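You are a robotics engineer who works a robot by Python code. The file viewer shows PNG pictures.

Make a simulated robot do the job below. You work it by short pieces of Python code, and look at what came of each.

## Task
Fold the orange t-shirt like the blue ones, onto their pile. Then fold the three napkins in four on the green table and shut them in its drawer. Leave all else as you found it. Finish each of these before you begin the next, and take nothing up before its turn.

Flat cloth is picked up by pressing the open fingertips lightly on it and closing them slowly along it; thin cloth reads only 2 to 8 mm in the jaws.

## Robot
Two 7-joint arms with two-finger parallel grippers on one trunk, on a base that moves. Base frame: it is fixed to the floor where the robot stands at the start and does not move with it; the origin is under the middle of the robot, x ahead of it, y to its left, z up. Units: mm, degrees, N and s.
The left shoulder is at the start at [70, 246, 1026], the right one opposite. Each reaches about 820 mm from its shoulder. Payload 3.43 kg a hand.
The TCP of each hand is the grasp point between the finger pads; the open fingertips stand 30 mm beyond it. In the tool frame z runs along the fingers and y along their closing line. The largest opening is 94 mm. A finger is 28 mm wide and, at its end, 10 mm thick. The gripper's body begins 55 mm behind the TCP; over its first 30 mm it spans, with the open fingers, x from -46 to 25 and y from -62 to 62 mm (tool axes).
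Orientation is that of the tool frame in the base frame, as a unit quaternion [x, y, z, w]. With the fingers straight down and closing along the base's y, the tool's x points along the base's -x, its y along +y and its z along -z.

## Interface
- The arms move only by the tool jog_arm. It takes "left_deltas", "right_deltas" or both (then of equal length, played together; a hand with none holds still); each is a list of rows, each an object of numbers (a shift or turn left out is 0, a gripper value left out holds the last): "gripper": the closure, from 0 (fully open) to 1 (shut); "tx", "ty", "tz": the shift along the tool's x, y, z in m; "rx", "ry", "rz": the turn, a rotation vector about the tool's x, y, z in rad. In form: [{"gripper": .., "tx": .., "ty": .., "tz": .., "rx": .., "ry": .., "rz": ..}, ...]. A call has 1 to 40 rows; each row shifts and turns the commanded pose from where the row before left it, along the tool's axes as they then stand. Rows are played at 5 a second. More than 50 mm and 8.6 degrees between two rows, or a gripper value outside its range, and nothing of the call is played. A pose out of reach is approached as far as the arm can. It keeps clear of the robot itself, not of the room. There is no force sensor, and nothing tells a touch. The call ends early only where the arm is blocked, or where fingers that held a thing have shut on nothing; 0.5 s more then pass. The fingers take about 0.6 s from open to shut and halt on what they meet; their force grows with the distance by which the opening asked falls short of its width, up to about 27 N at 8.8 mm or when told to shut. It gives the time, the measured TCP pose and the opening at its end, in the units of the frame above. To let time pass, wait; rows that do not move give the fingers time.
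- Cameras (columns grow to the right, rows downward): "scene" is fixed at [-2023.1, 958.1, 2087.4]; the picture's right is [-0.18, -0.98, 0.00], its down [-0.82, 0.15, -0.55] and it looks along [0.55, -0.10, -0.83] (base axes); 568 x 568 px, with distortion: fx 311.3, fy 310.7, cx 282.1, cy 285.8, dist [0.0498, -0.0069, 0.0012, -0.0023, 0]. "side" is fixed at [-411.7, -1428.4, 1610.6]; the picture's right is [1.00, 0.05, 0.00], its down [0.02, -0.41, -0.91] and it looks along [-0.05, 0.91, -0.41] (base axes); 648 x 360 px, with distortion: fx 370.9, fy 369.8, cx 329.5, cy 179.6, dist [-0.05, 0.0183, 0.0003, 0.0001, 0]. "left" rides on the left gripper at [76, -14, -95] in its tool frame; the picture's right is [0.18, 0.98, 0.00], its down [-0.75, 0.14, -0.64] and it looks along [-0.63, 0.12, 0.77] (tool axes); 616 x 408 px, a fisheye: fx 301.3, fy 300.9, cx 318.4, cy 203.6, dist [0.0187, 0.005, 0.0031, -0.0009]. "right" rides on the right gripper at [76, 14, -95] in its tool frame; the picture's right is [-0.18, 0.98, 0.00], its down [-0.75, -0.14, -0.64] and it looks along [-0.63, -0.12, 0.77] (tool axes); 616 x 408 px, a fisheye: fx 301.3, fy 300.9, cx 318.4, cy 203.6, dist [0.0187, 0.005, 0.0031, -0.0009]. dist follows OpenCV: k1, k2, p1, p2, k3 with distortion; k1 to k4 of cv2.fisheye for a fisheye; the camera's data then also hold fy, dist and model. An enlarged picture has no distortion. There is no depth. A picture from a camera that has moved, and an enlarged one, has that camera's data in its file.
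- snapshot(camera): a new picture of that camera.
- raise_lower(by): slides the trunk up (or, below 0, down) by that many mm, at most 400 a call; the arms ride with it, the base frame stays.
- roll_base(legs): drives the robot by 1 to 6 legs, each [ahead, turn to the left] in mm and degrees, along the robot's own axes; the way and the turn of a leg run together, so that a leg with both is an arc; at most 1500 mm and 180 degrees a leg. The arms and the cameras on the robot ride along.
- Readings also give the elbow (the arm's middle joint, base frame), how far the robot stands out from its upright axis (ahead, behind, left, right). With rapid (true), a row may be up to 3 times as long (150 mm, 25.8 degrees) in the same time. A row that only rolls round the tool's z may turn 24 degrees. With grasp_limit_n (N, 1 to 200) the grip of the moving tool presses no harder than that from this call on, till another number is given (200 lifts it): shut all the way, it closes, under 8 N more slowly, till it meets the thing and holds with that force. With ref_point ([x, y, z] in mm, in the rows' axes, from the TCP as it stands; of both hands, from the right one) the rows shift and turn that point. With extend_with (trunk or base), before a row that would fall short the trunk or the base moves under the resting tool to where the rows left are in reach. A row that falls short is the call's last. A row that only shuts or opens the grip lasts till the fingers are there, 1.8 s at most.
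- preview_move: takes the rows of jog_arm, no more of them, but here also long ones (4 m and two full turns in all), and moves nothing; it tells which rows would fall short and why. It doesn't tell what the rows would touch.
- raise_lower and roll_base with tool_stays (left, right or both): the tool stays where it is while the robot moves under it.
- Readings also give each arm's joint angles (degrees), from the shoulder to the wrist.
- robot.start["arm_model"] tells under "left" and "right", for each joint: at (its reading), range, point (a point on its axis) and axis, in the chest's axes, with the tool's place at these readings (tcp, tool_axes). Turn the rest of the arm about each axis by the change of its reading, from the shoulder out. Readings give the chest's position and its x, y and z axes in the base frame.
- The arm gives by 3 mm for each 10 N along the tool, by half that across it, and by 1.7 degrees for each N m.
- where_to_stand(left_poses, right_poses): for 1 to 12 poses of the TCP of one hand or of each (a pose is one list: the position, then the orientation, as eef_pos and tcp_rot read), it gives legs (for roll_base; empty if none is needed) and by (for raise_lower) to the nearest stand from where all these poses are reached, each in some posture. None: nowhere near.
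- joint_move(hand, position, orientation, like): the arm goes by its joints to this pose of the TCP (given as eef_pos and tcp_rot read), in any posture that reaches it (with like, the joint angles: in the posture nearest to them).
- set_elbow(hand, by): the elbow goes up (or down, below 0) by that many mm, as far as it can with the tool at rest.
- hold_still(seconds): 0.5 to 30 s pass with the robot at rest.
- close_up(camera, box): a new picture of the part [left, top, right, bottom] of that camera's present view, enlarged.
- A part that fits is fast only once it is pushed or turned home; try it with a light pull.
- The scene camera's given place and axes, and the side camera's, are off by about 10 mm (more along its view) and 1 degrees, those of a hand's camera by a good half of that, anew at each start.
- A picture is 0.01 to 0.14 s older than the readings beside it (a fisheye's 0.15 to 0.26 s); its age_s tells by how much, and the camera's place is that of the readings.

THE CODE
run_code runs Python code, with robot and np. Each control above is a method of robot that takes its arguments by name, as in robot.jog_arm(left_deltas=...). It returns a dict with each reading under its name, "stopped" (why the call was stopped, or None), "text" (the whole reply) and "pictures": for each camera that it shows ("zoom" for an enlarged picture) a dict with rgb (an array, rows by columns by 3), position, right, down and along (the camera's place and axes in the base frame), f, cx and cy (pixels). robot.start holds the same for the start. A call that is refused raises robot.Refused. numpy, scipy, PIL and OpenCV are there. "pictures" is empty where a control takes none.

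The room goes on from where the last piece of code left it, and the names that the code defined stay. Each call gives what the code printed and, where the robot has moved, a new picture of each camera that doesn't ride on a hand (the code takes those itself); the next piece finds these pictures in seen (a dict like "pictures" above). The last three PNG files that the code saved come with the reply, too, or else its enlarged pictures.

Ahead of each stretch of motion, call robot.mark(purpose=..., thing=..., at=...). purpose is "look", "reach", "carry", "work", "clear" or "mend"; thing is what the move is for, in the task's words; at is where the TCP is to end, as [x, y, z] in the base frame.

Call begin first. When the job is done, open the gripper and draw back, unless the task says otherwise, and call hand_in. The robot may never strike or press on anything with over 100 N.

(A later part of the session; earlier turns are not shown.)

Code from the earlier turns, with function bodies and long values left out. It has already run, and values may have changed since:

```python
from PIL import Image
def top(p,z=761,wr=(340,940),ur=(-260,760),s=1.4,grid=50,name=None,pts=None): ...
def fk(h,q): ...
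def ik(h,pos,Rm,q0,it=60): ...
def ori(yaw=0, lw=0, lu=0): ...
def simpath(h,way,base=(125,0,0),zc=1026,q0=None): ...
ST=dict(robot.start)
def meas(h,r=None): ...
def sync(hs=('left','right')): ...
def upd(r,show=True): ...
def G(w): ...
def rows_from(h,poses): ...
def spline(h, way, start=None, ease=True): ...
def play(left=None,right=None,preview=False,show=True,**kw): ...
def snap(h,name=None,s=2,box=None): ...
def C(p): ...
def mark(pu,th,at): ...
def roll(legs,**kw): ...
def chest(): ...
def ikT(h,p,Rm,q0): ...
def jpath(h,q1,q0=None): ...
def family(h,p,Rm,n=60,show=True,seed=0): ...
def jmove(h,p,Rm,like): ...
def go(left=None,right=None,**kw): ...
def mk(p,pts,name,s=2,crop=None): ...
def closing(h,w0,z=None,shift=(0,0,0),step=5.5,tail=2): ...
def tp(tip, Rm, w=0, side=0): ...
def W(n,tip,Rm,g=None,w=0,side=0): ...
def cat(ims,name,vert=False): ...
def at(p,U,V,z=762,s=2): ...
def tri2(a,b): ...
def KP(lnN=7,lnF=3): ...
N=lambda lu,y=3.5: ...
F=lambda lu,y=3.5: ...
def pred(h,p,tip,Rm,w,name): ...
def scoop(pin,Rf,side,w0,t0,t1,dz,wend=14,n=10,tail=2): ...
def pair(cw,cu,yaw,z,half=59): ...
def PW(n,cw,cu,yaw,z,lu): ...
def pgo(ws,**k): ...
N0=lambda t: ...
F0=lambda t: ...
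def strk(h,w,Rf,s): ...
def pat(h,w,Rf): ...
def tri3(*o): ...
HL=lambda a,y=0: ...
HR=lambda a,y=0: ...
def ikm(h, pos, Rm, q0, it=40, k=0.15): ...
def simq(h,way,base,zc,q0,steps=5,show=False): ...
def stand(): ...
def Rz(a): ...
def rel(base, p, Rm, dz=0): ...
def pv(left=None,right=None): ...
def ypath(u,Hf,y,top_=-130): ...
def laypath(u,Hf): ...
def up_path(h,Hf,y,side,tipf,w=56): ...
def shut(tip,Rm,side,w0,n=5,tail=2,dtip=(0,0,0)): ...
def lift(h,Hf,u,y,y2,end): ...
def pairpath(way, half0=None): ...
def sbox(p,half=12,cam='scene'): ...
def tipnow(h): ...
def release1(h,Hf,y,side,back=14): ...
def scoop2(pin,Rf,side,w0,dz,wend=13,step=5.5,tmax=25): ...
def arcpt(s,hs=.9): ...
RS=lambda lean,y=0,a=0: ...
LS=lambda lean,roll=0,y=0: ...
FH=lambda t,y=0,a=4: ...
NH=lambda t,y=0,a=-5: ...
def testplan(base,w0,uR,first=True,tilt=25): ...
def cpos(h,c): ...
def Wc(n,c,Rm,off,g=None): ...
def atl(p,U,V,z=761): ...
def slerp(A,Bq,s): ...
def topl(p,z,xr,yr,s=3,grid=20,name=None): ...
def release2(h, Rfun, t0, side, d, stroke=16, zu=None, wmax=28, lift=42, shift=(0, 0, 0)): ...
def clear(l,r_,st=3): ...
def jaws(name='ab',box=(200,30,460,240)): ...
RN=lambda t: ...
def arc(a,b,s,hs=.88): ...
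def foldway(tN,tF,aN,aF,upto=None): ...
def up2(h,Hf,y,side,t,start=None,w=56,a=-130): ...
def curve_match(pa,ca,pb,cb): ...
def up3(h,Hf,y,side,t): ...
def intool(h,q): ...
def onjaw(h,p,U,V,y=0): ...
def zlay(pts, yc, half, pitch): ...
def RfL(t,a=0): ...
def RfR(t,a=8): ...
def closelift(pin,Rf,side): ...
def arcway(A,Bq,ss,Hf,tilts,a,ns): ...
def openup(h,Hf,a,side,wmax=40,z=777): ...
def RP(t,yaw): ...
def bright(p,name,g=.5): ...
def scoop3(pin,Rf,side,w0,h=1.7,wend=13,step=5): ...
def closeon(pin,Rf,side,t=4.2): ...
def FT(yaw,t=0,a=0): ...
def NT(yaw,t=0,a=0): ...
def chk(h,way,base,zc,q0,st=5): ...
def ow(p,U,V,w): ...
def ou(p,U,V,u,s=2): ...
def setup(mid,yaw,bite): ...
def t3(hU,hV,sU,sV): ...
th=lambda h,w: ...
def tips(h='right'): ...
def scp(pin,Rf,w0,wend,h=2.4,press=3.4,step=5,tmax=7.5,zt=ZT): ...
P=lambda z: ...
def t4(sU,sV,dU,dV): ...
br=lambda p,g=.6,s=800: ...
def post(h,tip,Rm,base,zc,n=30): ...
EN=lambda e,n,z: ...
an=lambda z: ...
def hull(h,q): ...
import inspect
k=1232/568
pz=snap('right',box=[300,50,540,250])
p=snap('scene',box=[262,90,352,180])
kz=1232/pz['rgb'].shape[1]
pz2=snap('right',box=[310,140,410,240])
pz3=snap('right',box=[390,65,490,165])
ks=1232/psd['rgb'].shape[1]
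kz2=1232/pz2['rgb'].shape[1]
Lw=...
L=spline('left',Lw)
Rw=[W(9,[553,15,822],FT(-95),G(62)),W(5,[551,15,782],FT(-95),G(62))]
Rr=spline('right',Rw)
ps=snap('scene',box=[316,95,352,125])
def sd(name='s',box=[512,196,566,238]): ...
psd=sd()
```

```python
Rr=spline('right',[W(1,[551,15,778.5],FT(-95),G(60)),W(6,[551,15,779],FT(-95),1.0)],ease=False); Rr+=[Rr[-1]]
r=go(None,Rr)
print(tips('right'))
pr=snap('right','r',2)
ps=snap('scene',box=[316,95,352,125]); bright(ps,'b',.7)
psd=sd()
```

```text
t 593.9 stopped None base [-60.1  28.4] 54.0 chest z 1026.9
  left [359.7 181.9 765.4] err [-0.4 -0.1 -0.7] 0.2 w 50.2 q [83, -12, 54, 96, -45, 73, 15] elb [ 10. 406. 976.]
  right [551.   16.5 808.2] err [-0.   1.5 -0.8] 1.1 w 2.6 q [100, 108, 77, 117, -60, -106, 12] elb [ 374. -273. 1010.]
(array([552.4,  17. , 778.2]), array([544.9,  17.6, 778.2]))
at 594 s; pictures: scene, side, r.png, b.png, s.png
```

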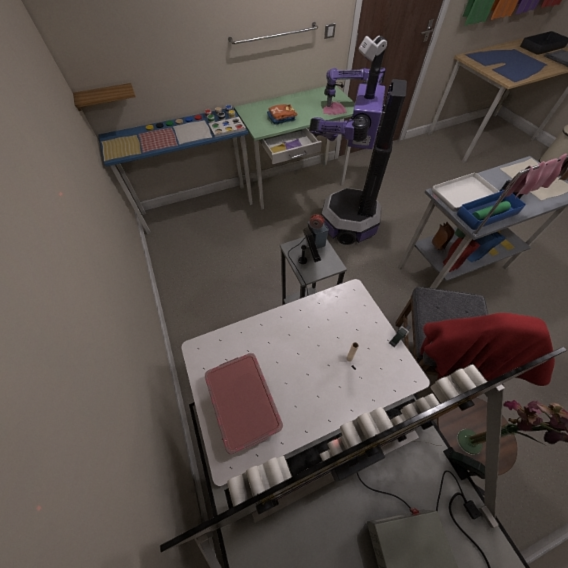

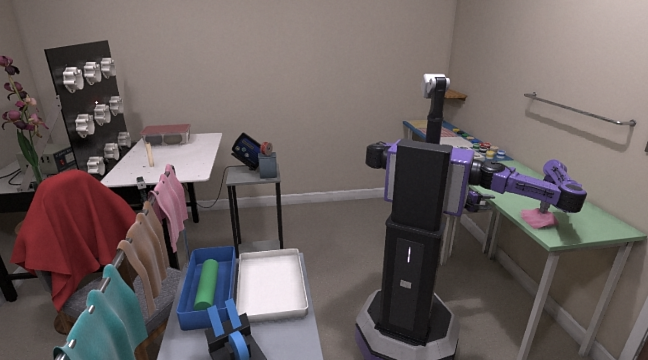

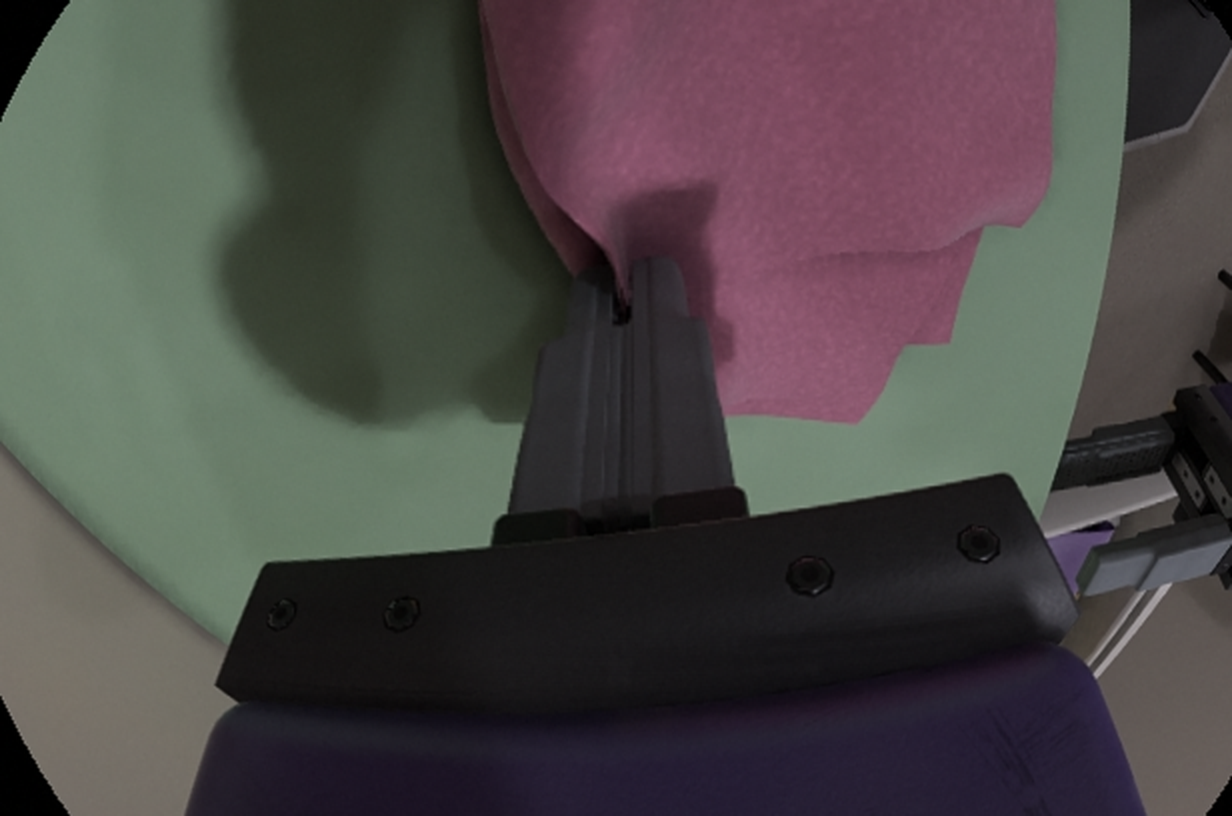

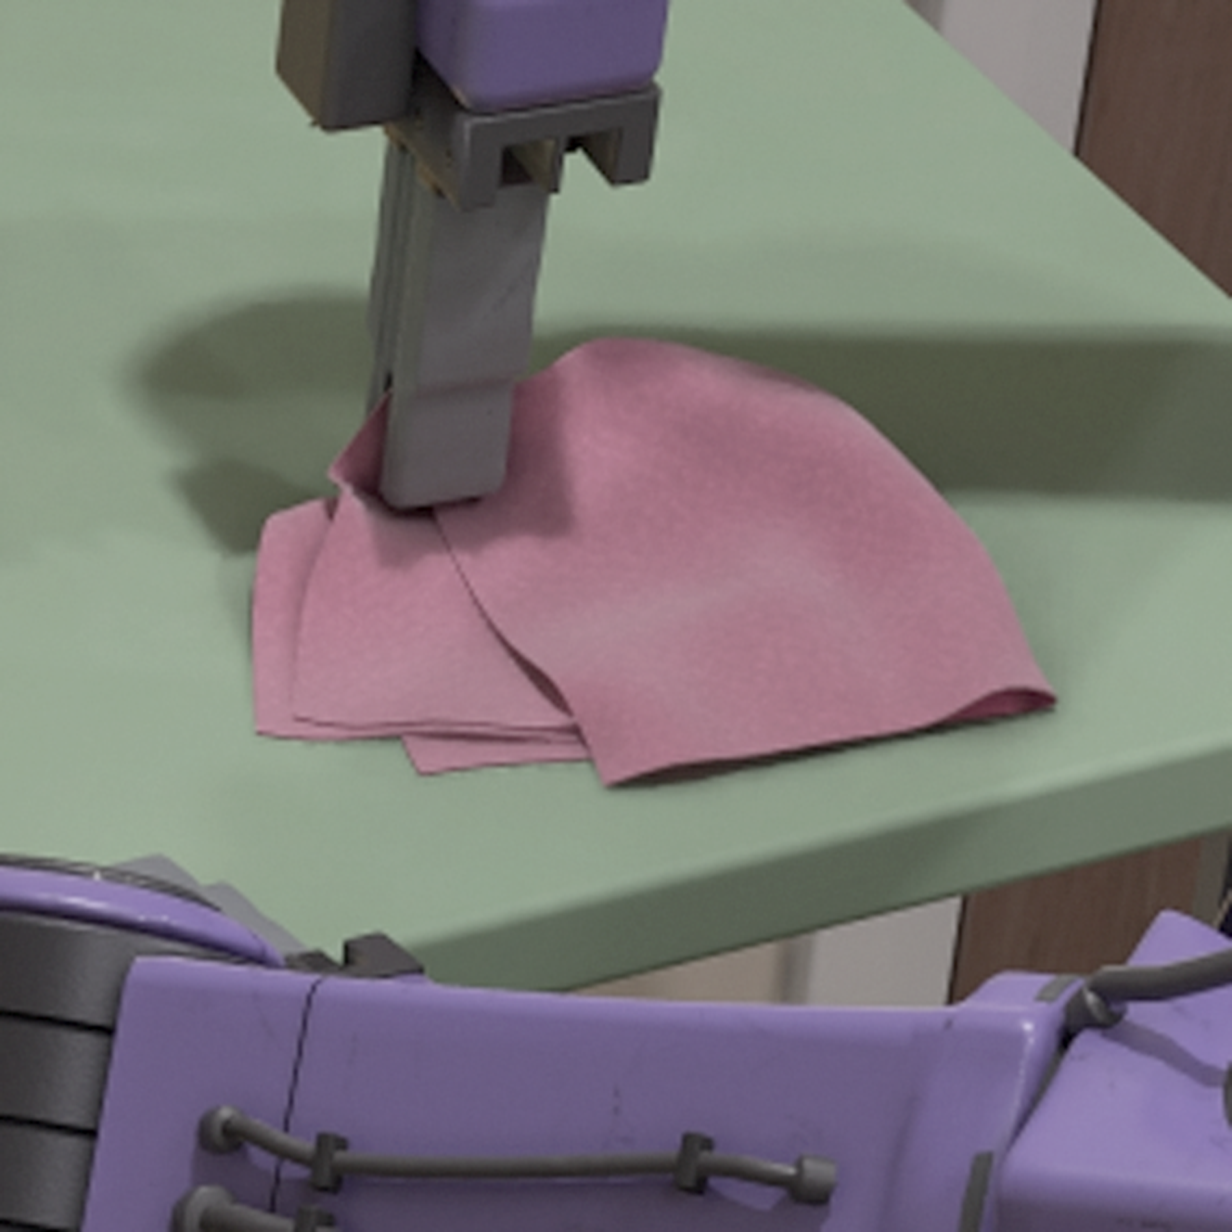

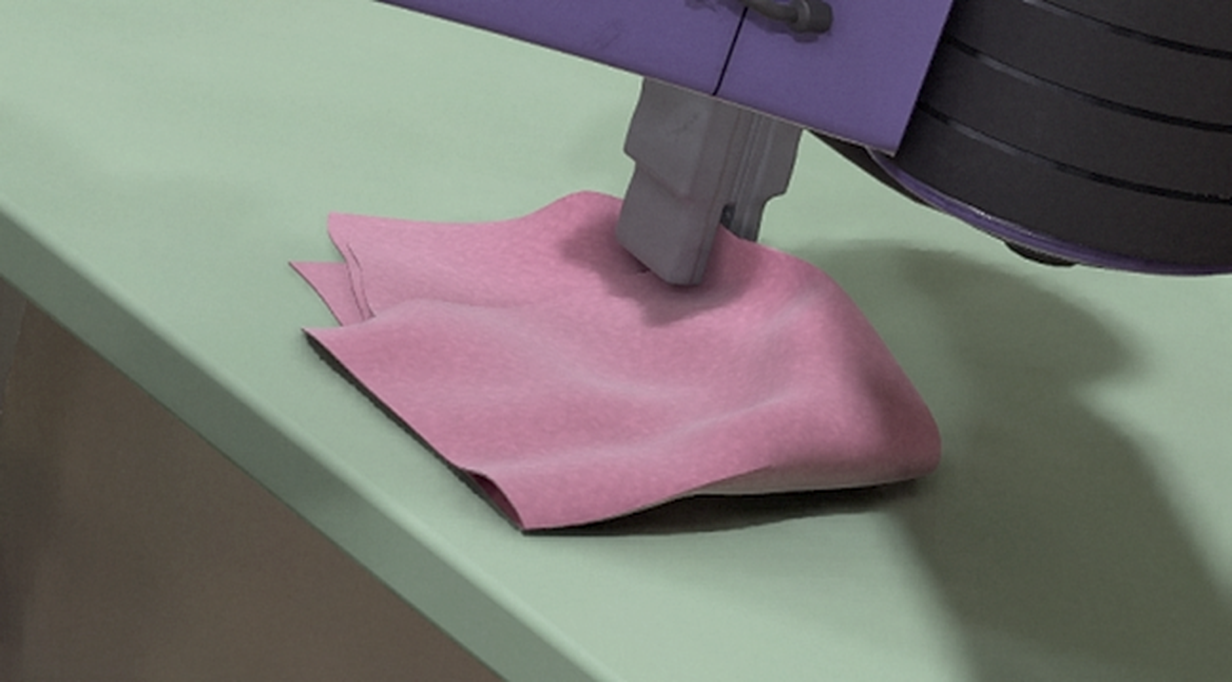

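```python
Rr=spline('right',[W(7,[586,22,781],FT(-113),1.0)])
mark('mend','pink napkin',Rr[-1][0])
r=go(None,Rr)
pr=snap('right','r',2)
ps=snap('scene',box=[316,95,352,125]); bright(ps,'b',.7)
psd=sd()
```

```text
t 595.7 stopped None base [-60.1  28.4] 54.0 chest z 1026.9
  left [359.7 181.9 765.4] err [-0.4 -0.1 -0.7] 0.2 w 50.2 q [83, -12, 54, 96, -45, 73, 15] elb [ 10. 406. 976.]
  right [586.2  23.7 810.2] err [ 0.2  1.7 -0.8] 1.2 w 2.6 q [99, 102, 78, 108, -59, -105, 26] elb [ 394. -254. 1015.]
at 596 s; pictures: scene, side, r.png, b.png, s.png
```

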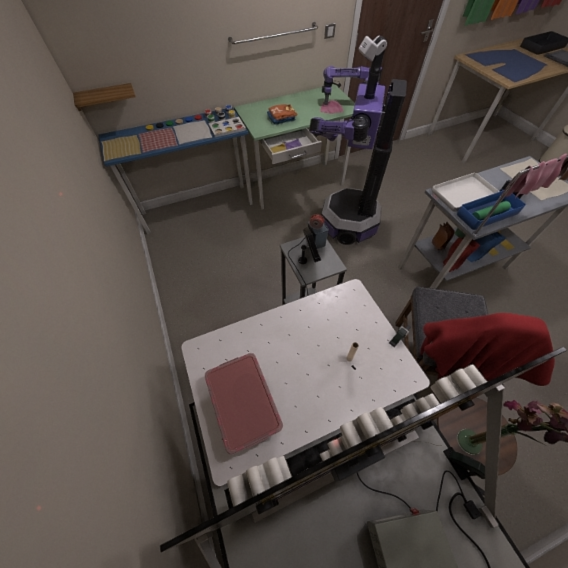

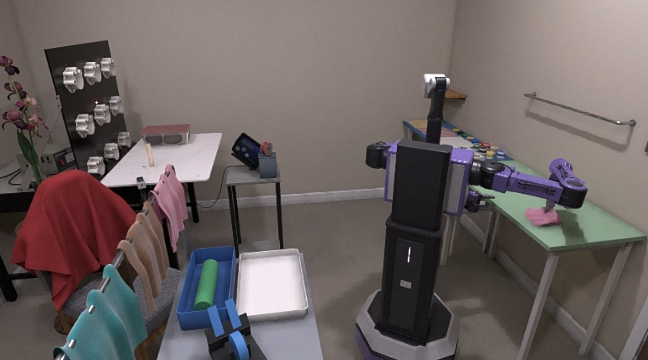

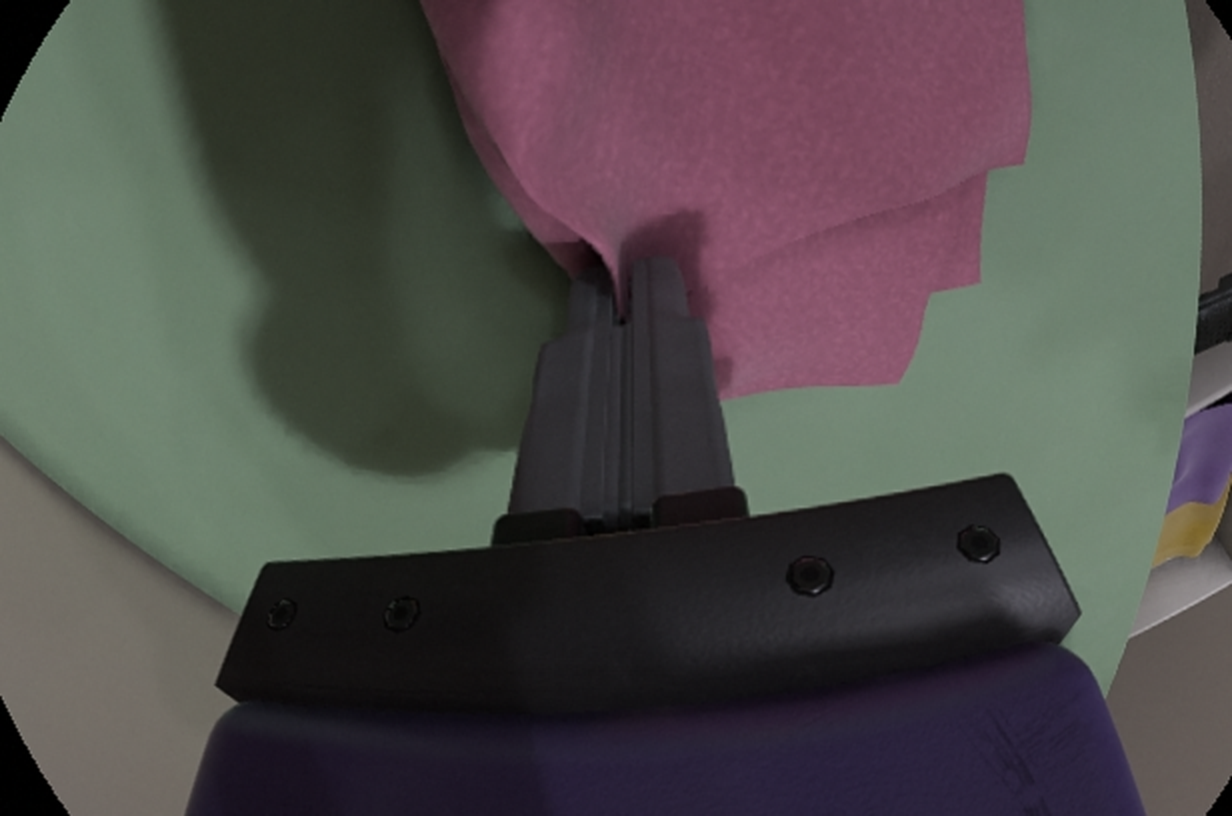

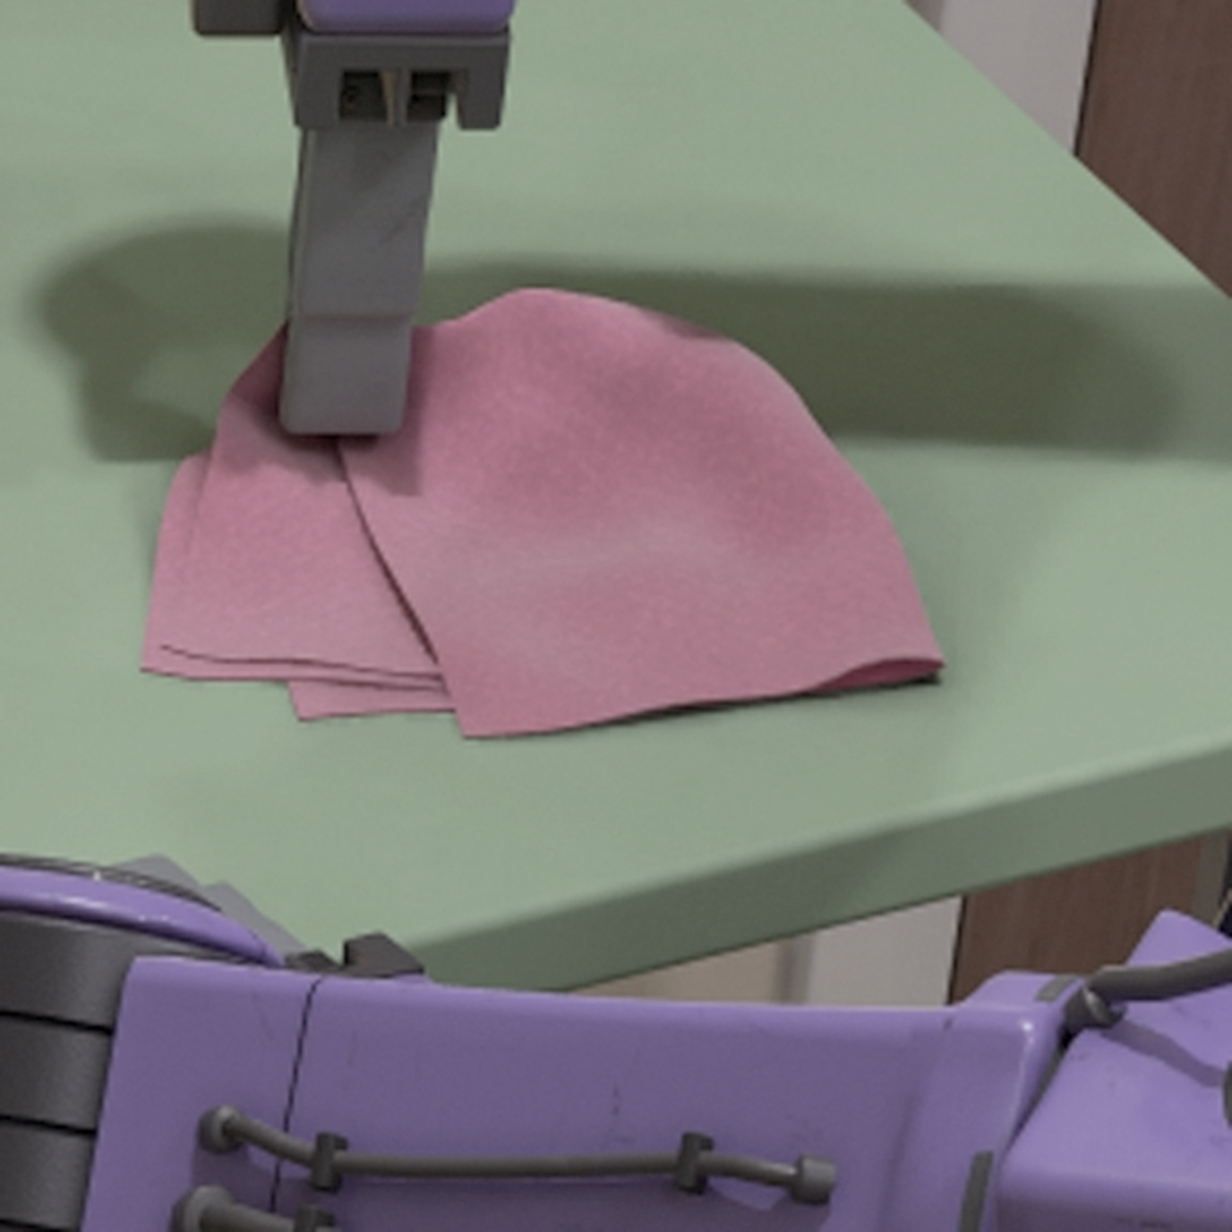

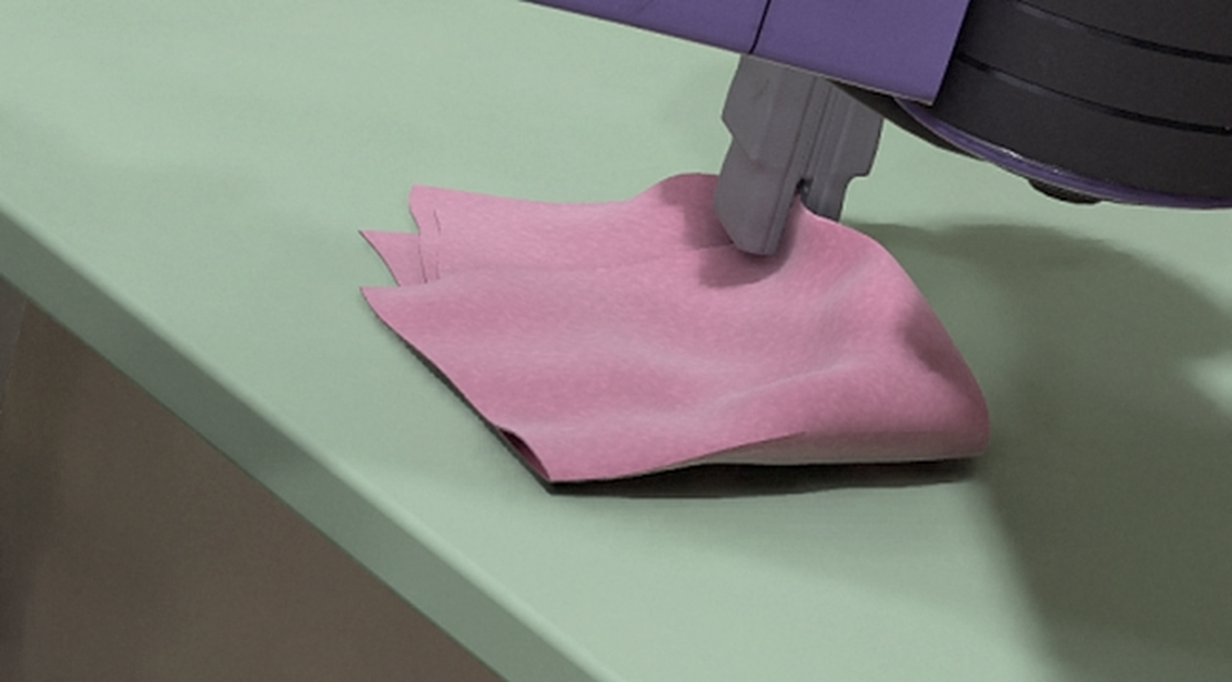

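```python
kb=1232/ps['rgb'].shape[1]
c3=at(ps,142,668,761,kb); c2=at(ps,160,646,764,kb); c4=at(ps,300,718,761,kb); c1=at(ps,465,737,761,kb)
print(c3.round(),c2.round(),c4.round(),c1.round(), np.linalg.norm(c3-c1), np.degrees(np.arctan2(*(c3-c1)[[1,0]])))
d=np.array([np.cos(np.radians(-23)),np.sin(np.radians(-23)),0])
t0=np.array([586,22,781.])
m=(c3+c1)/2
Rw=[W(3,t0+d*20,FT(-113),G(40)),W(3,t0+d*20+[0,0,38],FT(-110),G(50)),W(9,[m[0],m[1],805],FT(-44),G(76))]
Rr=spline('right',Rw)
print(simq('right',[(w[1],w[2]) for w in Rw],stand(),1025,ST['right_joint angles'],8,True))
mark('mend','pink napkin',Rw[-1][1])
r=go(None,Rr)
pr=snap('right','r',2)
ps=snap('scene',box=[314,95,350,125]); bright(ps,'b',.7)
psd=sd()
```

```text
[529. 103. 761.] [531.  98. 764.] [493.  79. 761.] [469.  48. 761.] 81.03416768338558 42.77454501913014
right [604.  14. 811.] err 0.0 [  99.  101.   78.  104.  -59. -107.   24.] marg 40.0 4 elbow [ 399. -251. 1015.] wrist [ 604.   14. 1001.]
right [604.  14. 849.] err 0.0 [ 101.  101.   83.  104.  -53. -115.   26.] marg 40.0 4 elbow [ 400. -251. 1016.] wrist [ 604.   14. 1039.]
right [499.  76. 835.] err 0.0 [ 104.  100.   78.  124.  -55. -112.  -21.] marg 20.0 4 elbow [ 404. -246. 1014.] wrist [ 499.   76. 1025.]
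(np.float64(0.03623597975491447), np.float64(19.698001384255363), array([ 103.6,  100. ,   77.5,  124.3,  -54.7, -112.4,  -20.7]))
t 599.2 stopped None base [-60.1  28.4] 54.0 chest z 1026.9
  left [359.6 181.8 765.5] err [-0.5 -0.2 -0.6] 0.2 w 50.2 q [83, -12, 54, 96, -45, 73, 15] elb [ 10. 406. 976.]
  right [498.8  75.8 835.1] err [-0.3  0.3  0.1] 1.2 w 76.5 q [105, 101, 76, 125, -56, -111, -22] elb [ 398. -249. 1013.]
at 599 s; pictures: scene, side, r.png, b.png, s.png
```

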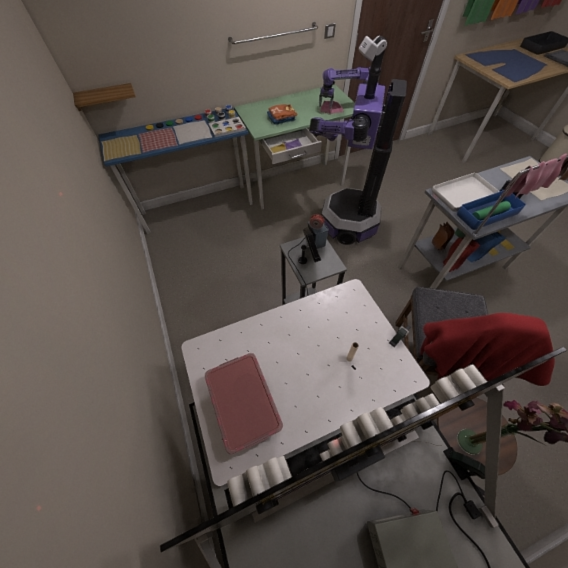

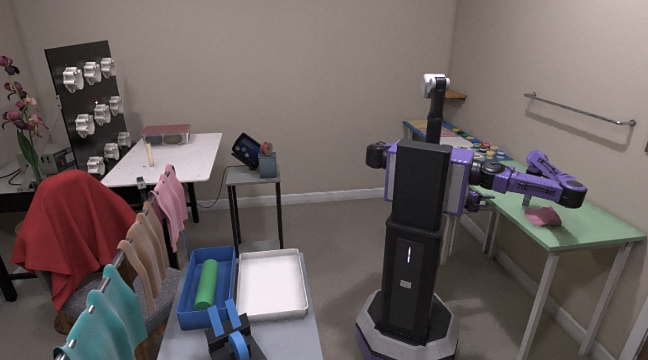

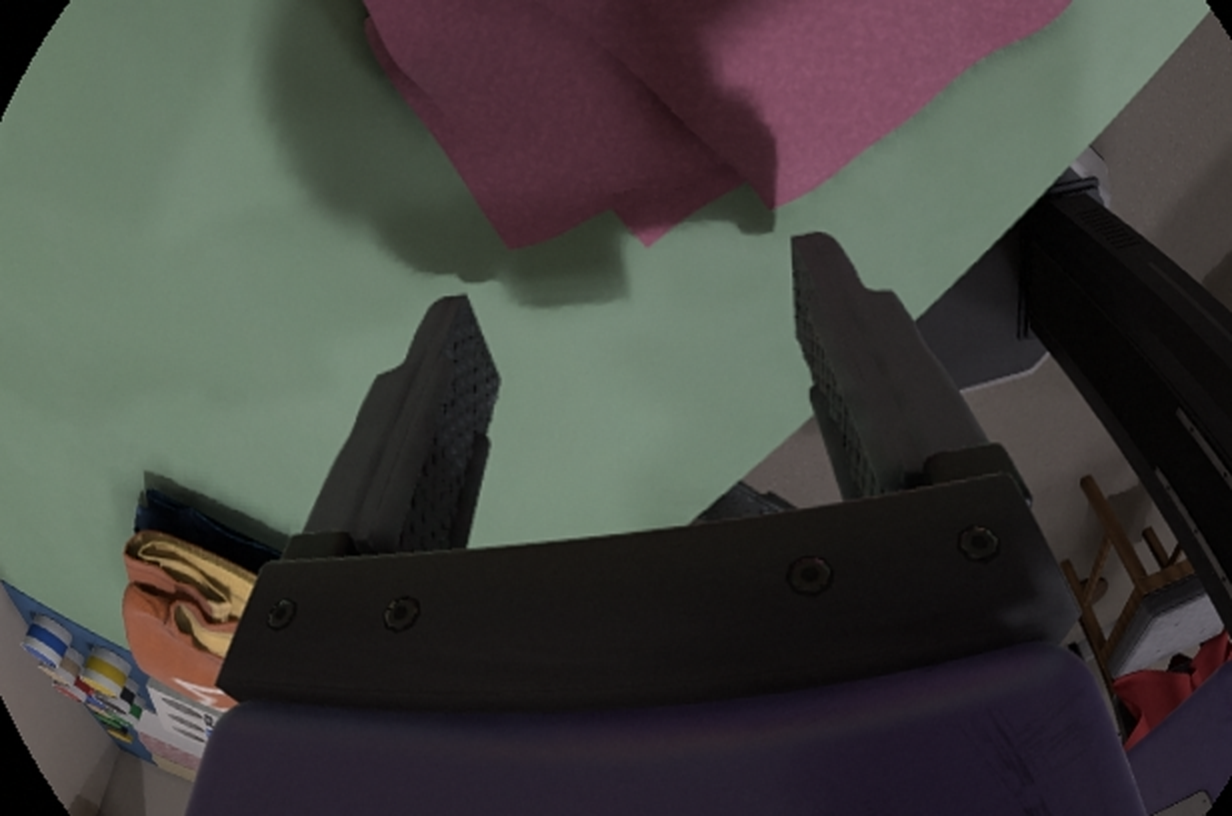

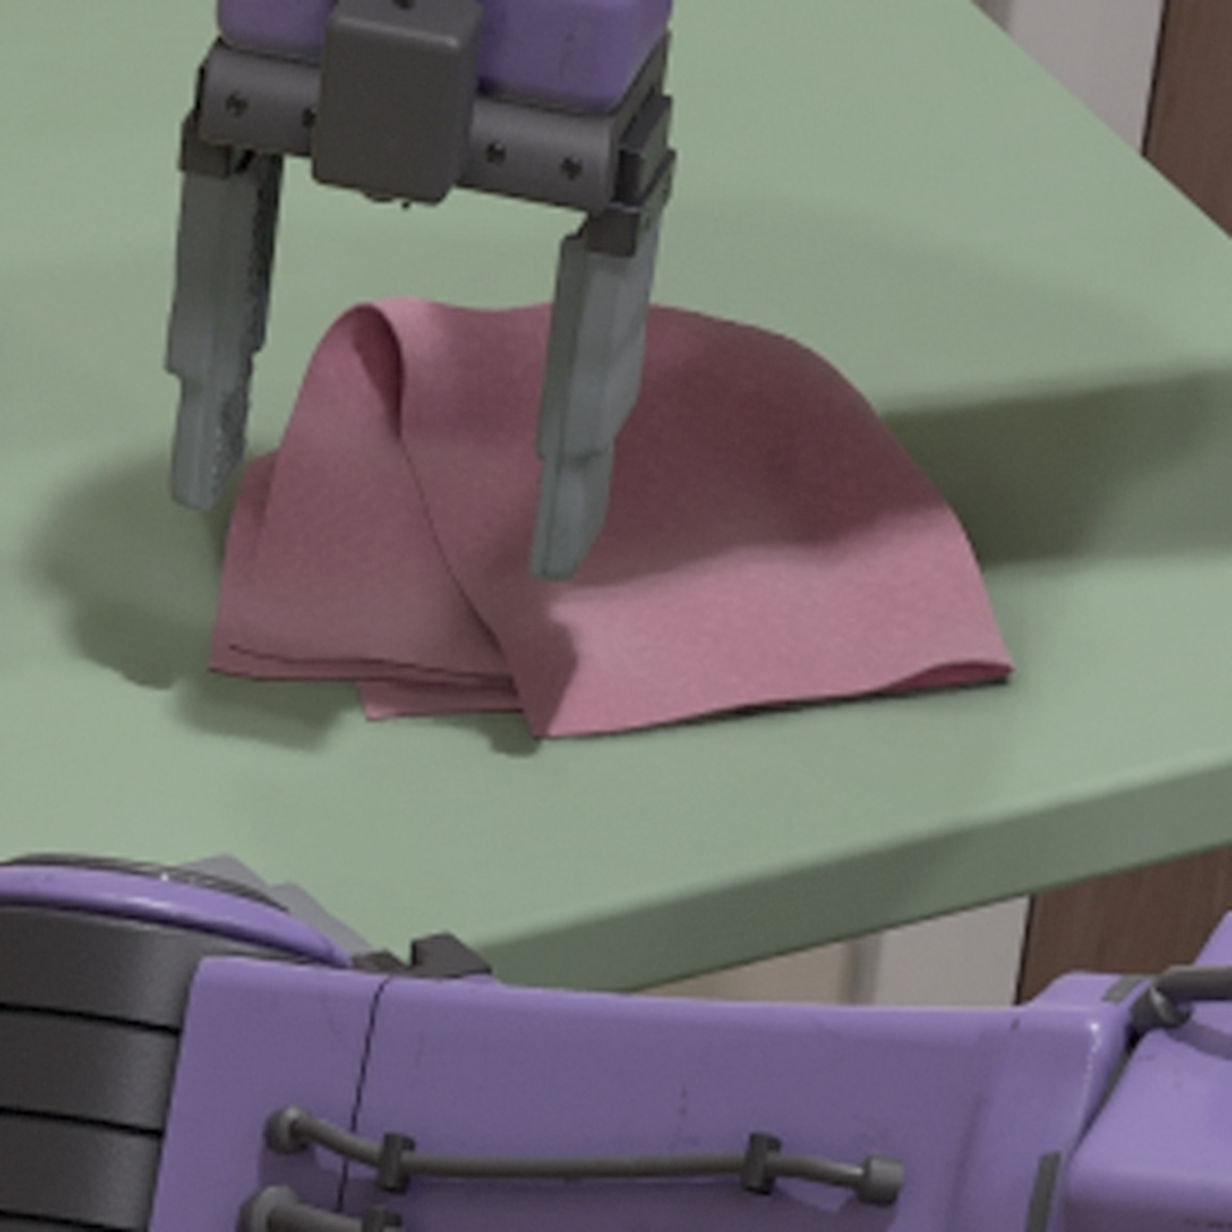

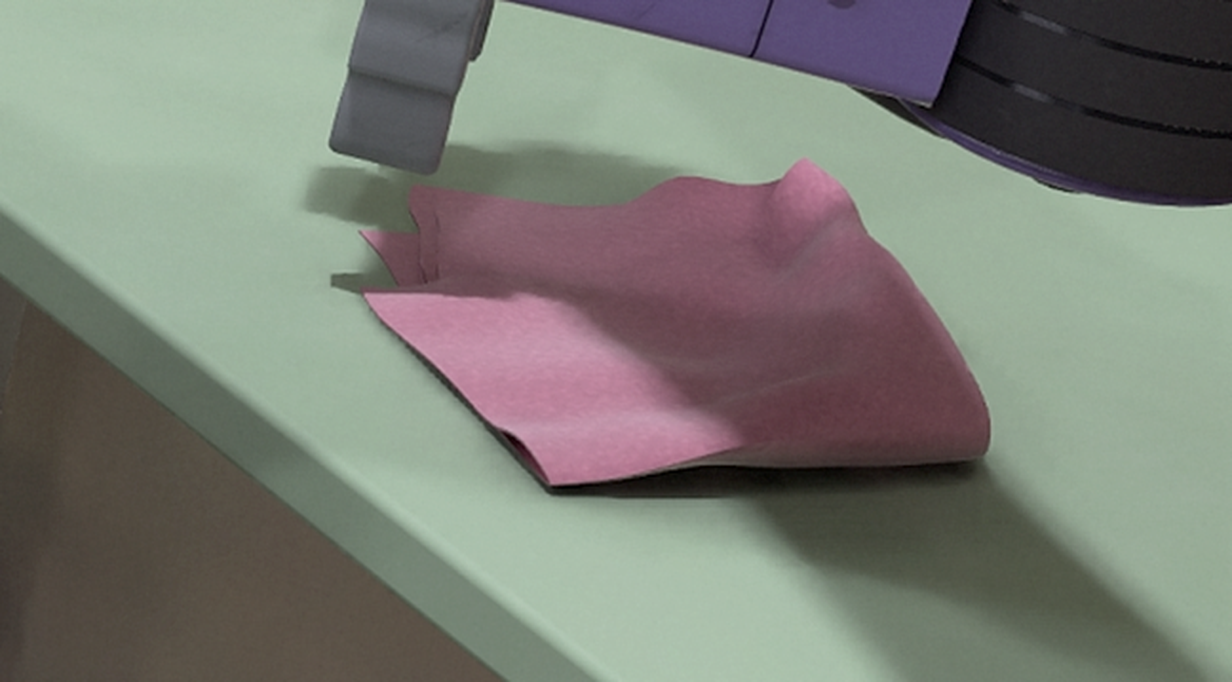

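```python
for nm,q in [('C3',(512,249)),('C4',(648,246)),('C1',(777,209)),('I/O4',(611,210)),('O4/O1',(743,183)),('near edge',(900,125)),('tail1',(610,55))]:
    print(nm,at(pr,*q,761.5).round(1))
pzz=snap('right',box=[220,10,440,170]); 
im=top(C(pzz),762,(440,580),(-10,130),8,10)
a=np.asarray(im).astype(float); Image.fromarray((255*(a/255)**.6).astype(np.uint8)).save('t1.png')
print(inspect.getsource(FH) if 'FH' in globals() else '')
print(tips('right'))
```

```text
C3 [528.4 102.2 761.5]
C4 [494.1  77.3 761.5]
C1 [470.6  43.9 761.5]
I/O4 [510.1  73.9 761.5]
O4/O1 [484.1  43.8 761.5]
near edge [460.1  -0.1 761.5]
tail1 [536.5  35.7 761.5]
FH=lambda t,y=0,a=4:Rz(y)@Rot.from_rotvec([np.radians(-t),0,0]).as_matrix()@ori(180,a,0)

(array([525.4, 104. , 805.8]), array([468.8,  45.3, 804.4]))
at 599 s; pictures: t1.png
```

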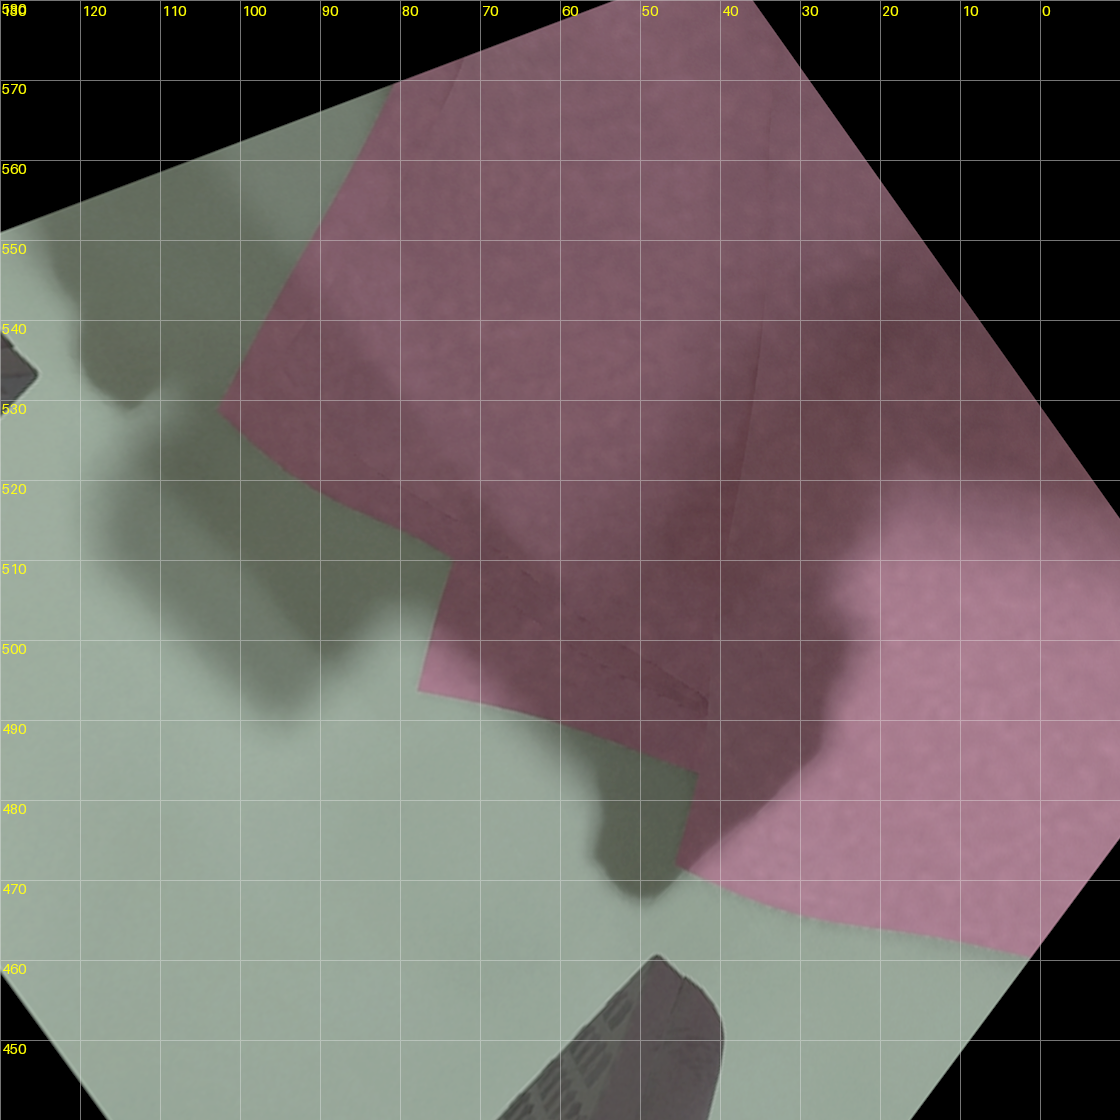

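```python
zt=760.8
def scq(pin,yaw,w,press=2.8,h=1.2,a=2,bias=1.2,dz=0):
    t=min(np.degrees(np.arctan(h/(w+5))),6); Rm=FT(yaw,t+bias,a)
    return (tp([pin[0],pin[1],zt-press+(w+5)*np.sin(np.radians(t))+0.5*w*np.sin(np.radians(bias))+dz],Rm,w,+1),Rm,G(w))
pin=[463,21.8]
p1,R1,g1=scq(pin,-8,42,dz=24); p2,R2,g2=scq(pin,-8,42,dz=6)
Rw=[(5,p1,R1,g1),(3,p2,R2,g2)]
print(simq('right',[(w[1],w[2]) for w in Rw],stand(),1025,ST['right_joint angles'],8,True))
mark('mend','pink napkin',p2)
r=go(None,spline('right',Rw))
print(tips('right'))
pr=snap('right','r',2)
pzz=snap('right',box=[220,70,420,230]); bright(pzz,'z',.7)
ps=snap('scene',box=[314,95,350,125]); bright(ps,'b',.7)
```

```text
right [467.  44. 813.] err 0.1 [ 105.  107.   73.  131.  -56. -114.  -56.] marg 13.0 4 elbow [ 380. -270. 1001.] wrist [ 475.   52. 1002.]
right [467.  44. 795.] err 0.0 [ 105.  107.   70.  131.  -60. -110.  -58.] marg 13.0 4 elbow [ 380. -270. 1001.] wrist [475.  52. 984.]
(np.float64(0.1104075028279862), np.float64(13.093948731710753), array([ 104.6,  106.8,   69.5,  130.5,  -59.8, -110.4,  -57.7]))
t 601.2 stopped None base [-60.1  28.4] 54.0 chest z 1026.9
  left [359.8 182.  765.4] err [-0.4  0.  -0.7] 0.2 w 50.2 q [83, -12, 54, 96, -45, 73, 15] elb [ 10. 406. 976.]
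  right [467.2  45.4 794.4] err [ 0.   1.6 -0.2] 1.0 w 42.2 q [105, 108, 69, 130, -61, -109, -59] elb [ 376. -271. 1001.]
(array([468.7,  65.5, 763.8]), array([462.3,  18.8, 765.2]))
at 601 s; pictures: scene, side, r.png, z.png, b.png
```

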